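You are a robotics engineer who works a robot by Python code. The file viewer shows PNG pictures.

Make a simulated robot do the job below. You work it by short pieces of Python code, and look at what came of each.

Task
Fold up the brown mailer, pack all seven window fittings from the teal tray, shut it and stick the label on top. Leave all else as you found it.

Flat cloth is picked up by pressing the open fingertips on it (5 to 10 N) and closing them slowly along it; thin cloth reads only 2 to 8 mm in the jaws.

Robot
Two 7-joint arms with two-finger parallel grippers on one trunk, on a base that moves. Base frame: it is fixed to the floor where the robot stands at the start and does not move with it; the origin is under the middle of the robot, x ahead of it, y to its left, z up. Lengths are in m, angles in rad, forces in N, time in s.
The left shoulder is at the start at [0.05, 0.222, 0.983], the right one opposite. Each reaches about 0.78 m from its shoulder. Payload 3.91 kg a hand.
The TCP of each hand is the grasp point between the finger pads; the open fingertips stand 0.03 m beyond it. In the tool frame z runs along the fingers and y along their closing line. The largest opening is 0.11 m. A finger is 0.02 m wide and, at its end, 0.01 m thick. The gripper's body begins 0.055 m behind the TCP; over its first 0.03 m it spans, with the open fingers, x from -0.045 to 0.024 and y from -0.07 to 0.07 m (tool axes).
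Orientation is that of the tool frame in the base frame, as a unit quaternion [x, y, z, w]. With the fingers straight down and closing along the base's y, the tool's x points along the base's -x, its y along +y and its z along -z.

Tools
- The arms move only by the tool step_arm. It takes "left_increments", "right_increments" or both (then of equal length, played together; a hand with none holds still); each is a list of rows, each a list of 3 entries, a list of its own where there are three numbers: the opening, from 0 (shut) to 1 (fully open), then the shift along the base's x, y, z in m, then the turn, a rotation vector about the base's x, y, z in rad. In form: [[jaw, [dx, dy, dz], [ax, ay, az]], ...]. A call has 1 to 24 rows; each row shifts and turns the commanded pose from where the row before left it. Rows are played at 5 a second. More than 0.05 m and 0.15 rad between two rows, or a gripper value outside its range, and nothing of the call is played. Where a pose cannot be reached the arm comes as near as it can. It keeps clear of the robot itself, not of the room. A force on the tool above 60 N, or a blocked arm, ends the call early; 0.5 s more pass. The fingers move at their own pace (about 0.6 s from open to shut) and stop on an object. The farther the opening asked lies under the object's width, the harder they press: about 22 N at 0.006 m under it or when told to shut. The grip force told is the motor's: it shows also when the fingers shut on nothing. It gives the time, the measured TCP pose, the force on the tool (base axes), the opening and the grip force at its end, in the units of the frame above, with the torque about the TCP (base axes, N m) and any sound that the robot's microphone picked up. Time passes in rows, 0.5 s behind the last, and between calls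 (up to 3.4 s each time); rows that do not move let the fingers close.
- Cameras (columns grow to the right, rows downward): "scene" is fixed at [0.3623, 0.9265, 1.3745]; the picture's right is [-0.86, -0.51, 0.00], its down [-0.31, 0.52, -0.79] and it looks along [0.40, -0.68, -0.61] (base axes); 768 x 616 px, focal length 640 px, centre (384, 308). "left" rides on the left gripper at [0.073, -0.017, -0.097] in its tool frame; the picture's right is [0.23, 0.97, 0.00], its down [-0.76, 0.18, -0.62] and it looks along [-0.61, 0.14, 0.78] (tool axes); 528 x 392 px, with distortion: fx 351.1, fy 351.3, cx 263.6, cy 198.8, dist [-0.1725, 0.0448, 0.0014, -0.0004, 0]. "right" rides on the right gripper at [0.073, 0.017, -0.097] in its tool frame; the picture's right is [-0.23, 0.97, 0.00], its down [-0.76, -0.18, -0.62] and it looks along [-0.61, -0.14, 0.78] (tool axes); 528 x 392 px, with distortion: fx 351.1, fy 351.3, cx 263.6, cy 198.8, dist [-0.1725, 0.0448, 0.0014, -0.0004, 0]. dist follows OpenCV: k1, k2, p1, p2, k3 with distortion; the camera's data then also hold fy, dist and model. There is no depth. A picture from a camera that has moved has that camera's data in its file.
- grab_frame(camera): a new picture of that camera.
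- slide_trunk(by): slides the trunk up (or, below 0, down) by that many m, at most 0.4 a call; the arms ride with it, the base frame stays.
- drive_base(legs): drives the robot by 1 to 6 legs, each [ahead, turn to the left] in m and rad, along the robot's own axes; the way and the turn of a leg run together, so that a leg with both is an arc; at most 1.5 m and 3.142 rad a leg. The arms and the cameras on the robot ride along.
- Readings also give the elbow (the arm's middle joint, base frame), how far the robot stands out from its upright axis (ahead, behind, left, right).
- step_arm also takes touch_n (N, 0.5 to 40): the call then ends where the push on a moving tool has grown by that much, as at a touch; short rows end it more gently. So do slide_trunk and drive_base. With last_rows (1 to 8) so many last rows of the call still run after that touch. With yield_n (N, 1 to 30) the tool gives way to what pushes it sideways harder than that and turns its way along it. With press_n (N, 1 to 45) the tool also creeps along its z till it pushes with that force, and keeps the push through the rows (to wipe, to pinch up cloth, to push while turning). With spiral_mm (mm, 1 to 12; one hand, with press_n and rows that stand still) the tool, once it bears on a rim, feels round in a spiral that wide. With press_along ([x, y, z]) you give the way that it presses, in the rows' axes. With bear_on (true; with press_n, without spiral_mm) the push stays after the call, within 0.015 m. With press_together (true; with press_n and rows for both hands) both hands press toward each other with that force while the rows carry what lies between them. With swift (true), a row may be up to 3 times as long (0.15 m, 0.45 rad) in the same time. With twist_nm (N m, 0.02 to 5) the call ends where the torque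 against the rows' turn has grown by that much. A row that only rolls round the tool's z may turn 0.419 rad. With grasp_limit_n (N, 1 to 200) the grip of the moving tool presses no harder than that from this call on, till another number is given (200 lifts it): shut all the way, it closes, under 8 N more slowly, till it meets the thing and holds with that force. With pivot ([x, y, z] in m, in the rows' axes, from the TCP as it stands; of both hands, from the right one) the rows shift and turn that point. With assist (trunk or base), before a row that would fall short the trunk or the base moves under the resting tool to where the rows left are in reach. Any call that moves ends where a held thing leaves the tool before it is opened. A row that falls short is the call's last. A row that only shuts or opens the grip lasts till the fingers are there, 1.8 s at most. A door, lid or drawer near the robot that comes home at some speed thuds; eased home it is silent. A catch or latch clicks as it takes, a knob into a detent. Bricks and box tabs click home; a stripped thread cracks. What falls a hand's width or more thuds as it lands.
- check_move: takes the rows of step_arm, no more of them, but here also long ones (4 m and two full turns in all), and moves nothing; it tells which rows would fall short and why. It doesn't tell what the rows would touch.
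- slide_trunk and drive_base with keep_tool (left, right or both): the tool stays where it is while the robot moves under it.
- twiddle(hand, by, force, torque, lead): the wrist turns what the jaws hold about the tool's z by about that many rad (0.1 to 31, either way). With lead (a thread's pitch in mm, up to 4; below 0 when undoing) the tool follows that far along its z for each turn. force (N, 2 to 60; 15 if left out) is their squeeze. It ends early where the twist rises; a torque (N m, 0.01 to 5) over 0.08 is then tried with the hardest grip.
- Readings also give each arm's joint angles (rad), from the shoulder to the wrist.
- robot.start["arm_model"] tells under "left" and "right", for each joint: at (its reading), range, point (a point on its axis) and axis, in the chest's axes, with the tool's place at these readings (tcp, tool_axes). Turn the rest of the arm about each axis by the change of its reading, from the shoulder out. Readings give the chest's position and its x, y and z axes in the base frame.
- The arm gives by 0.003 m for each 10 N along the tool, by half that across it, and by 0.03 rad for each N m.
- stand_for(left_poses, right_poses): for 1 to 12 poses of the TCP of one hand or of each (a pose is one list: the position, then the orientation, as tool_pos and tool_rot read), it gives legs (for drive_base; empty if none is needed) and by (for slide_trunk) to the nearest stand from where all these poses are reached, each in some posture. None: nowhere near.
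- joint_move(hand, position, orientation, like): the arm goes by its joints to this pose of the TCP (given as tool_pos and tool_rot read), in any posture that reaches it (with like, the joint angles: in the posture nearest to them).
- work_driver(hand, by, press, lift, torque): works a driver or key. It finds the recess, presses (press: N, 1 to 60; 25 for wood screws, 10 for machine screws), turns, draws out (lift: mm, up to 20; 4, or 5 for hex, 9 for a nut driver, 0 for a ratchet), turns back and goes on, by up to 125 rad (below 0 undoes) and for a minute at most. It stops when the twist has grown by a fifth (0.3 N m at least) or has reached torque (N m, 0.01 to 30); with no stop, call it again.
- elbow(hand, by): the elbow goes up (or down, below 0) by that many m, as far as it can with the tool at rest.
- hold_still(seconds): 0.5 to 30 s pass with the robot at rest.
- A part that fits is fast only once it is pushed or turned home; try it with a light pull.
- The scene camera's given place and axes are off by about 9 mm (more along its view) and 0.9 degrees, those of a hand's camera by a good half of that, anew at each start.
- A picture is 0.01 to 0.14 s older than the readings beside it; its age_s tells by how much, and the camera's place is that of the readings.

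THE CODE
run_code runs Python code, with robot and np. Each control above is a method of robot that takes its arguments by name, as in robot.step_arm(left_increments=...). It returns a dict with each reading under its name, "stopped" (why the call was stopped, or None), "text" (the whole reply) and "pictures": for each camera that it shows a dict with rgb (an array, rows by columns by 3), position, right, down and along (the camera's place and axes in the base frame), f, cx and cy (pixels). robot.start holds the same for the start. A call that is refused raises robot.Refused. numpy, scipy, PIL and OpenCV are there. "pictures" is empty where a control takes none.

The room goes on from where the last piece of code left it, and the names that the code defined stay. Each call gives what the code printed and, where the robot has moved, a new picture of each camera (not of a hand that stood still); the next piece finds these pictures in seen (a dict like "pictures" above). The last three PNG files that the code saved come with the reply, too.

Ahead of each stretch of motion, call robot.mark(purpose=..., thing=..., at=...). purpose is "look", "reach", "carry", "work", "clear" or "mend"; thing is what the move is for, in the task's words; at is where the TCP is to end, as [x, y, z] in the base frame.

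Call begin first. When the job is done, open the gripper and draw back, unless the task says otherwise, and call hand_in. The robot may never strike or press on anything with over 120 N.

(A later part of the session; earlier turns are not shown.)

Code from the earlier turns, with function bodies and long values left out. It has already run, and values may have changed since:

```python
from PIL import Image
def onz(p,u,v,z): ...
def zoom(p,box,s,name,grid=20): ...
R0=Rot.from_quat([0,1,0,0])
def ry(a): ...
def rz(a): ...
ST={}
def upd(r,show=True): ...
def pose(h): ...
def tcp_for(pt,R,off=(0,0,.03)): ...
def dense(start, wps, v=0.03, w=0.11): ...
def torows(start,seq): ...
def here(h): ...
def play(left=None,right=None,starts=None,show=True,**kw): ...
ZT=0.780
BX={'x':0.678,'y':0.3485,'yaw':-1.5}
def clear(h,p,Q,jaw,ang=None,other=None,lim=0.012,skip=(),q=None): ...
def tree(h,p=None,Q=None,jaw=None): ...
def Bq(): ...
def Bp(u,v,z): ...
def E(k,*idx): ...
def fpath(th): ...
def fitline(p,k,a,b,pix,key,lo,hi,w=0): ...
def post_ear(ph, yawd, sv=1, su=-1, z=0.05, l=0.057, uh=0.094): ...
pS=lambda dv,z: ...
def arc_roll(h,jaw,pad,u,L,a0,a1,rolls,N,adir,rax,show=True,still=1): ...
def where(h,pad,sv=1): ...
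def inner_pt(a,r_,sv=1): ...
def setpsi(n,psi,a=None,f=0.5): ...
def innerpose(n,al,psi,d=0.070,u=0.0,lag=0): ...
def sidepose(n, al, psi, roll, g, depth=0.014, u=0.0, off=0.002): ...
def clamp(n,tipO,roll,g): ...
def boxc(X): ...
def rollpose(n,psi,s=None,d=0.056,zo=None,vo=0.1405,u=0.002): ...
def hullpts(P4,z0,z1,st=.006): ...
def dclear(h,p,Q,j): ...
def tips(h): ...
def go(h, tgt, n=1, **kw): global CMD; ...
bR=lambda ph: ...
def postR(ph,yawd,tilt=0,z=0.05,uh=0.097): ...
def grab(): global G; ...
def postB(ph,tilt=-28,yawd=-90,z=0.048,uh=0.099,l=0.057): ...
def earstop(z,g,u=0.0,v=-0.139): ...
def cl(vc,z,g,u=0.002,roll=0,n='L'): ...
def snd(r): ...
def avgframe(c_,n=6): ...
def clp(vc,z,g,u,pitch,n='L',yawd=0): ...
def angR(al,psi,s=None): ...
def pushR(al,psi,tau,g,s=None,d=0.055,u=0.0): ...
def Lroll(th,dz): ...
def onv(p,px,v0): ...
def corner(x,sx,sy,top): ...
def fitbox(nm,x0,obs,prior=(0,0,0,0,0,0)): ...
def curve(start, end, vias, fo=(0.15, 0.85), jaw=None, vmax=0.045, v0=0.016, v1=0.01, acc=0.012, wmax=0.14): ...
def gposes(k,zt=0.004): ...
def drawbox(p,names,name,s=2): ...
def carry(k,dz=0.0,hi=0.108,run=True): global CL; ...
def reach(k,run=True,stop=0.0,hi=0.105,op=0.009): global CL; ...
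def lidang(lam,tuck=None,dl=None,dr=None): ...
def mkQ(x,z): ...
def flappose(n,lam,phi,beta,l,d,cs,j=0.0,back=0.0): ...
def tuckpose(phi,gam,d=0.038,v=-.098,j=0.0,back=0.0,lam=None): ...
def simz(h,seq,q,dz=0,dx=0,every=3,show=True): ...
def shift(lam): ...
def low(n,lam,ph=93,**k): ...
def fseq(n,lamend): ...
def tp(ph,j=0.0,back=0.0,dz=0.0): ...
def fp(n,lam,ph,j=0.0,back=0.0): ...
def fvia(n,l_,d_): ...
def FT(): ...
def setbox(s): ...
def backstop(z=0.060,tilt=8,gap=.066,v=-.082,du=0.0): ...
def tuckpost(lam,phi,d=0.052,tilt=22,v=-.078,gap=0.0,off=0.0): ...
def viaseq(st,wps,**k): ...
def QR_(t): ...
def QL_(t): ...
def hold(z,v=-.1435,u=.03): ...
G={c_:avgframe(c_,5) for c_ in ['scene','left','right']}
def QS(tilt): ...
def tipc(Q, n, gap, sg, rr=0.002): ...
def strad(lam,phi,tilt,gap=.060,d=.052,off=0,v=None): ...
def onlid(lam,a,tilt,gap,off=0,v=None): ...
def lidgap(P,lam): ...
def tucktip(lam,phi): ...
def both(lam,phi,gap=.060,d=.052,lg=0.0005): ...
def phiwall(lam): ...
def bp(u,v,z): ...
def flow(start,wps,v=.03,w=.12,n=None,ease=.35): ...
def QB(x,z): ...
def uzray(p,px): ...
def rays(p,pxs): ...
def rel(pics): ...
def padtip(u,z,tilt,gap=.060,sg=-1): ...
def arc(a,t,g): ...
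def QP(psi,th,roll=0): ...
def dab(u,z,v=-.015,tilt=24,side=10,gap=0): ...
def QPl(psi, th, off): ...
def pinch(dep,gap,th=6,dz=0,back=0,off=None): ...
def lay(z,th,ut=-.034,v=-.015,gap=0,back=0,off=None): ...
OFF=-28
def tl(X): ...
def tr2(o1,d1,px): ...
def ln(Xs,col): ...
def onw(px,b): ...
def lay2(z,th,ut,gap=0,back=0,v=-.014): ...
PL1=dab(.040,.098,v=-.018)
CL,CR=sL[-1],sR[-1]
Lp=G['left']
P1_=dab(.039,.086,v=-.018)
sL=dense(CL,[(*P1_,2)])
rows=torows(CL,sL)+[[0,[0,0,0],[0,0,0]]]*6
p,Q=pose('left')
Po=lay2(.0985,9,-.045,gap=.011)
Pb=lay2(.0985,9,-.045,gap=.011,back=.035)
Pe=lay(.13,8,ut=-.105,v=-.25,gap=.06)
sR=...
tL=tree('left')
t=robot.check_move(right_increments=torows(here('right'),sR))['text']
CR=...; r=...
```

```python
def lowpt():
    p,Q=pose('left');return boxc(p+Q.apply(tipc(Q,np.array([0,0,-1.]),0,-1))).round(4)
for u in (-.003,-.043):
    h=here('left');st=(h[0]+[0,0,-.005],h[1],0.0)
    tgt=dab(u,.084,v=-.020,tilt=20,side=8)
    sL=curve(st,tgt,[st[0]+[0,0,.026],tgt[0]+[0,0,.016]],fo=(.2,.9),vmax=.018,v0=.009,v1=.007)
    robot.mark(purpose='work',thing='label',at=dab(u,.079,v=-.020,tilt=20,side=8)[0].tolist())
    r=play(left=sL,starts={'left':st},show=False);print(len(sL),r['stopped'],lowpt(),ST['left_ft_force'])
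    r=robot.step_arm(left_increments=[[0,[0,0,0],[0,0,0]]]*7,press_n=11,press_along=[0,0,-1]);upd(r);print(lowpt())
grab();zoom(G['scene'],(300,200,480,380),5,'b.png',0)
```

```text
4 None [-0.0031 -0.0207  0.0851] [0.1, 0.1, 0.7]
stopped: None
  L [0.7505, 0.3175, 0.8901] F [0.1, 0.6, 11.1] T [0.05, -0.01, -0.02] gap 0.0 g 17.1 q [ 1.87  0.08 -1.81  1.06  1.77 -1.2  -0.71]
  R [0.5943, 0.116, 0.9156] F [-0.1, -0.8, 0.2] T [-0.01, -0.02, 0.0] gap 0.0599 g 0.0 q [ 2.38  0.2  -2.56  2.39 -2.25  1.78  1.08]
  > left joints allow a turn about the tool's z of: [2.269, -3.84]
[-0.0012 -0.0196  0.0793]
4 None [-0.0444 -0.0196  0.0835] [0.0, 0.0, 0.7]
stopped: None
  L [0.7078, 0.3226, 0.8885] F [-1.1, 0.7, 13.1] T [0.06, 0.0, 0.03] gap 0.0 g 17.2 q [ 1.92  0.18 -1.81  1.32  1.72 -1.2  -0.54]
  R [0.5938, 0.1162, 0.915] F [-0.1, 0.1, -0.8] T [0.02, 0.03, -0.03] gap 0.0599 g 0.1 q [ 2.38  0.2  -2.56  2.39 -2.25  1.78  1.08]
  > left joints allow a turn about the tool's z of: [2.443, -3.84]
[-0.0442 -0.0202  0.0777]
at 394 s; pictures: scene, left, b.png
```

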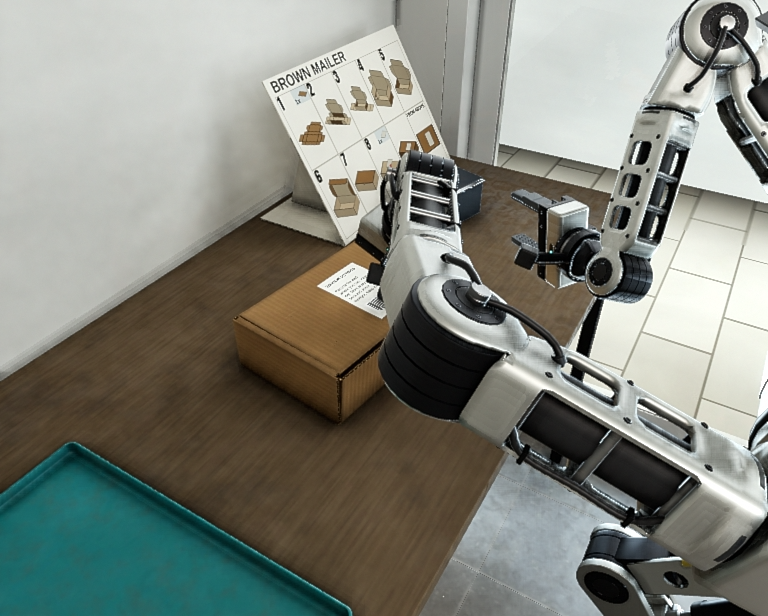

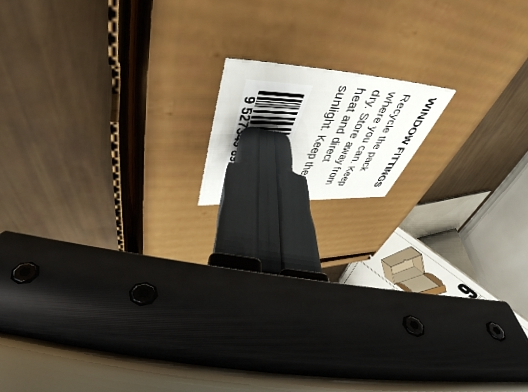

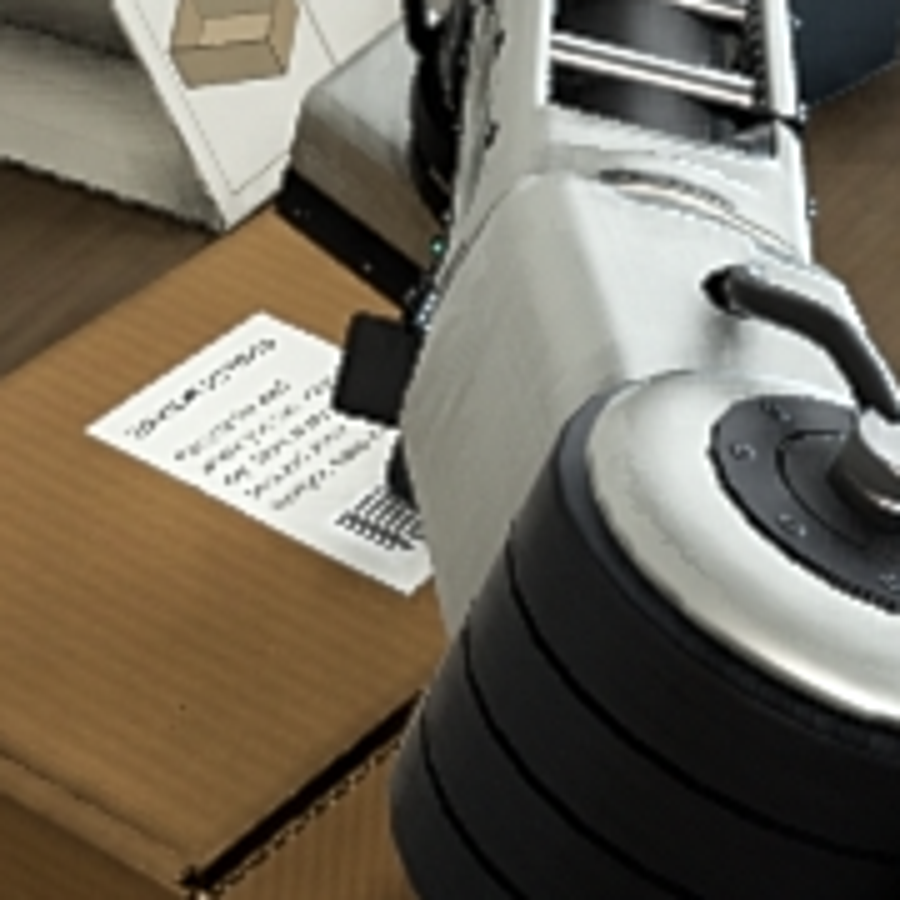

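```python
h=here('left');st=(h[0]+[0,0,-.005],h[1],0.0)
Qe=Bq()*ry(-32)*rz(-90)*R0
Pe=(Bp(-.20,.13,.21),Qe,1.0)
sL=curve(st,Pe,[st[0]+[0,0,.06],Bp(-.12,.04,.20)],fo=(.2,1),vmax=.035,v0=.010,v1=.010,jaw=([0,.25,1],[0,0,1]))
tR=tree('right')
for b in sL: print(boxc(b[0]).round(3),clear('left',*b,lim=.015,other=tR))
t=robot.check_move(left_increments=torows(here('left'),sL))['text'];print(t)
if 'every row' in t:
    robot.mark(purpose='clear',thing='mailer',at=Pe[0].tolist())
    r=play(left=sL,starts={'left':st})
    S=avgframe('scene',5);zoom(S,(215,145,505,435),4,'b.png',0)
```

```text
[-0.048 -0.015  0.119] ['f+/lid 11', 'f-/lid 8']
[-0.058 -0.007  0.143] []
[-0.078  0.01   0.165] []
[-0.101  0.03   0.18 ] []
[-0.125  0.052  0.191] []
[-0.148  0.075  0.199] []
[-0.172  0.099  0.205] []
[-0.19   0.119  0.209] []
[-0.2   0.13  0.21] []
every row is in reach
stopped: None
  L [0.5746, 0.4885, 0.9893] F [0.3, 0.1, -0.2] T [-0.01, -0.04, -0.02] gap 0.1099 g 0.0 q [ 2.31  0.83 -1.76  2.15  1.67 -1.4  -0.38]
  R [0.5948, 0.1174, 0.9148] F [0.2, 0.3, -0.4] T [-0.04, 0.01, -0.01] gap 0.0599 g 0.0 q [ 2.38  0.2  -2.56  2.39 -2.25  1.78  1.08]
  > left joints allow a turn about the tool's z of: [2.618, -3.316]
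at 396 s; pictures: scene, left, b.png
```

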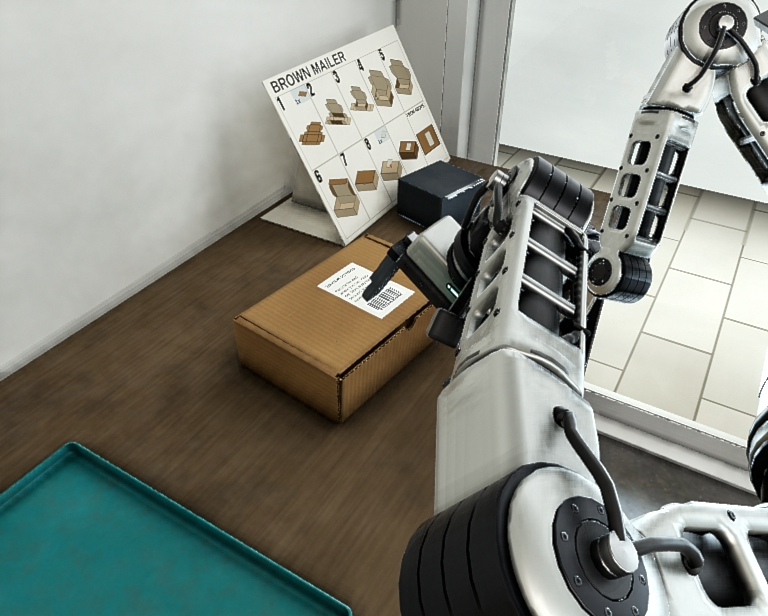

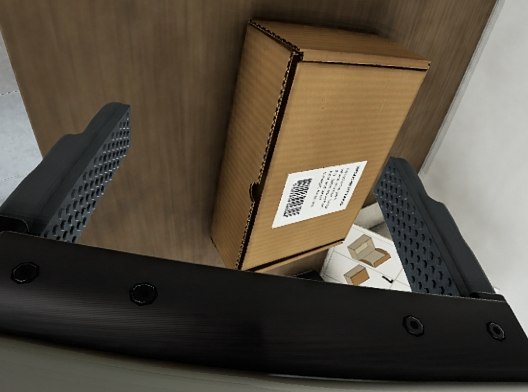

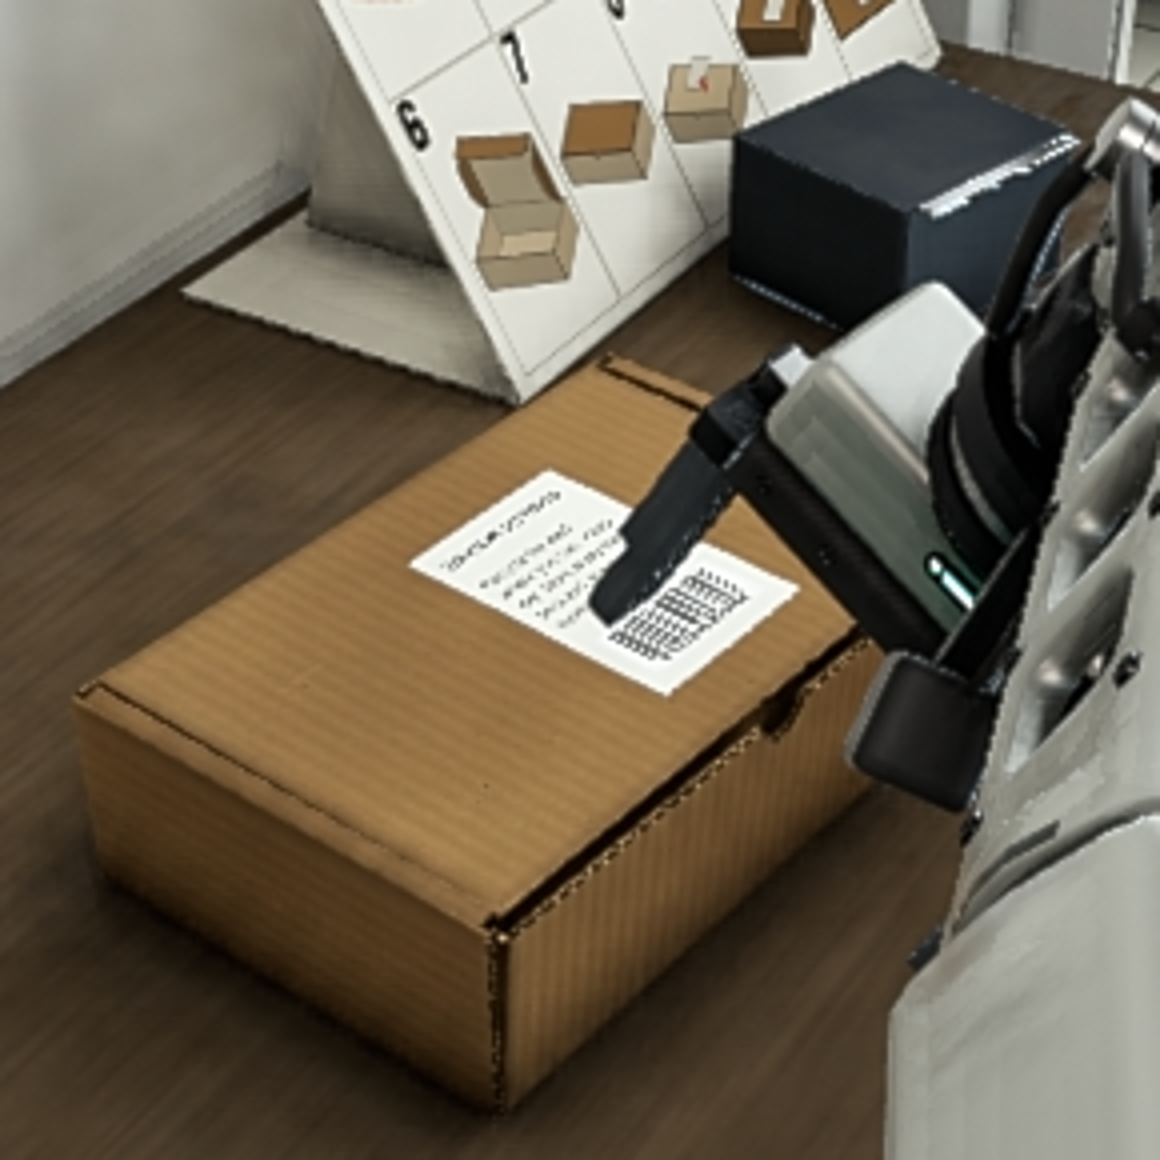

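```python
La=avgframe('left',4)
r=robot.hold_still(seconds=8)
Lb=avgframe('left',4);S2_=avgframe('scene',5)
box=(200,0,450,290)
a=Image.fromarray(La['rgb']).crop(box).resize((750,870),Image.BICUBIC);b=Image.fromarray(Lb['rgb']).crop(box).resize((750,870),Image.BICUBIC)
im=Image.new('RGB',(1500,870));im.paste(a,(0,0));im.paste(b,(750,0));im.save('a.png')
s0=robot.start['pictures']['scene']['rgb']
Image.fromarray(np.hstack([s0,S2_['rgb']])).save('b.png')
print(np.abs(S2_['rgb'][260:420,230:400].astype(float)-S['rgb'][260:420,230:400]).max(2).mean())
```

```text
1.3791176470588236
at 404 s; pictures: scene, a.png, b.png
```

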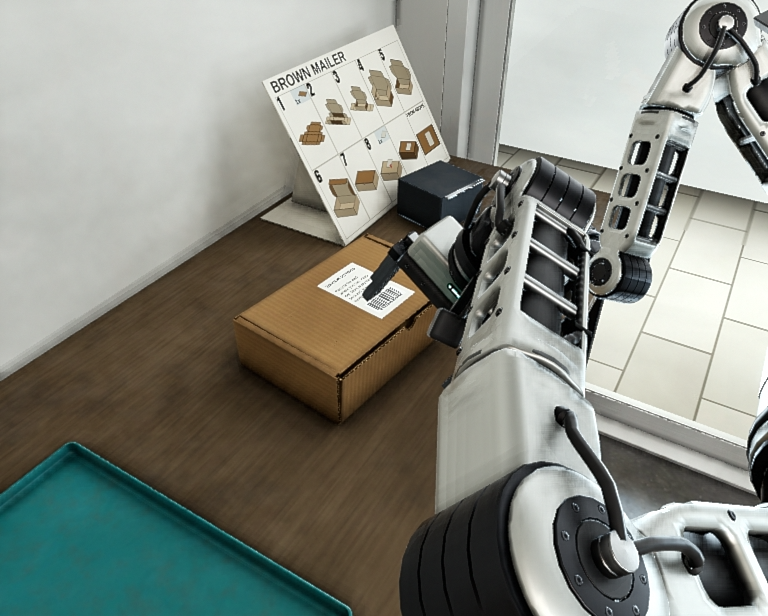

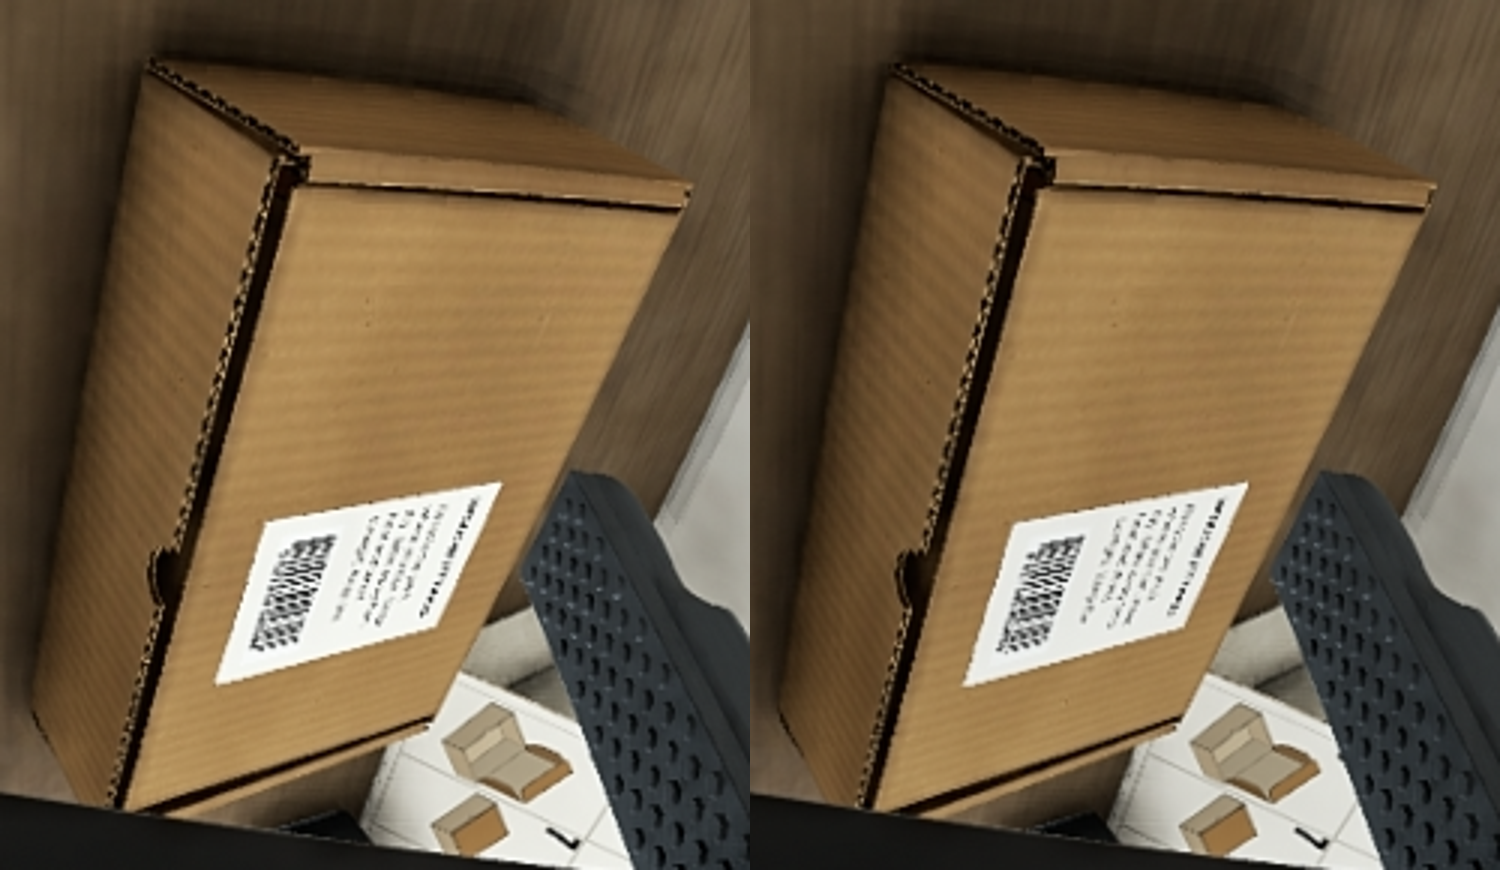

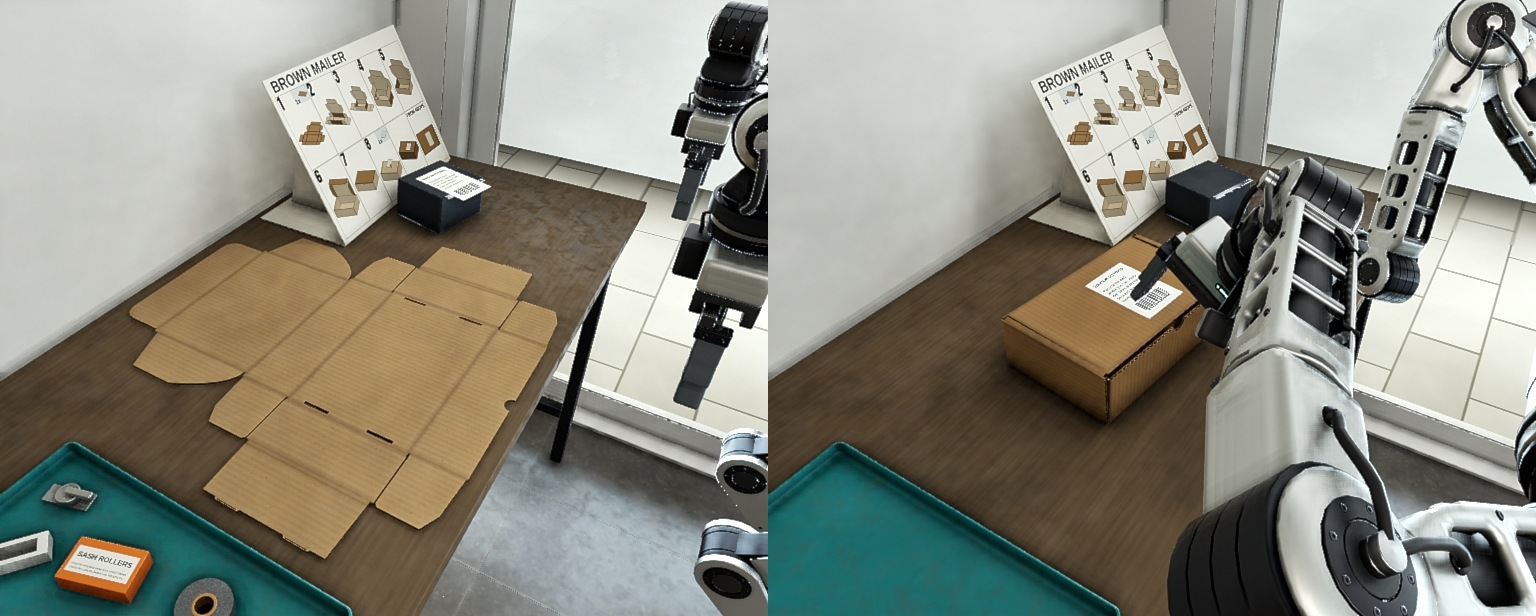

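Request:
hand_in()

```text
Handed in.
```

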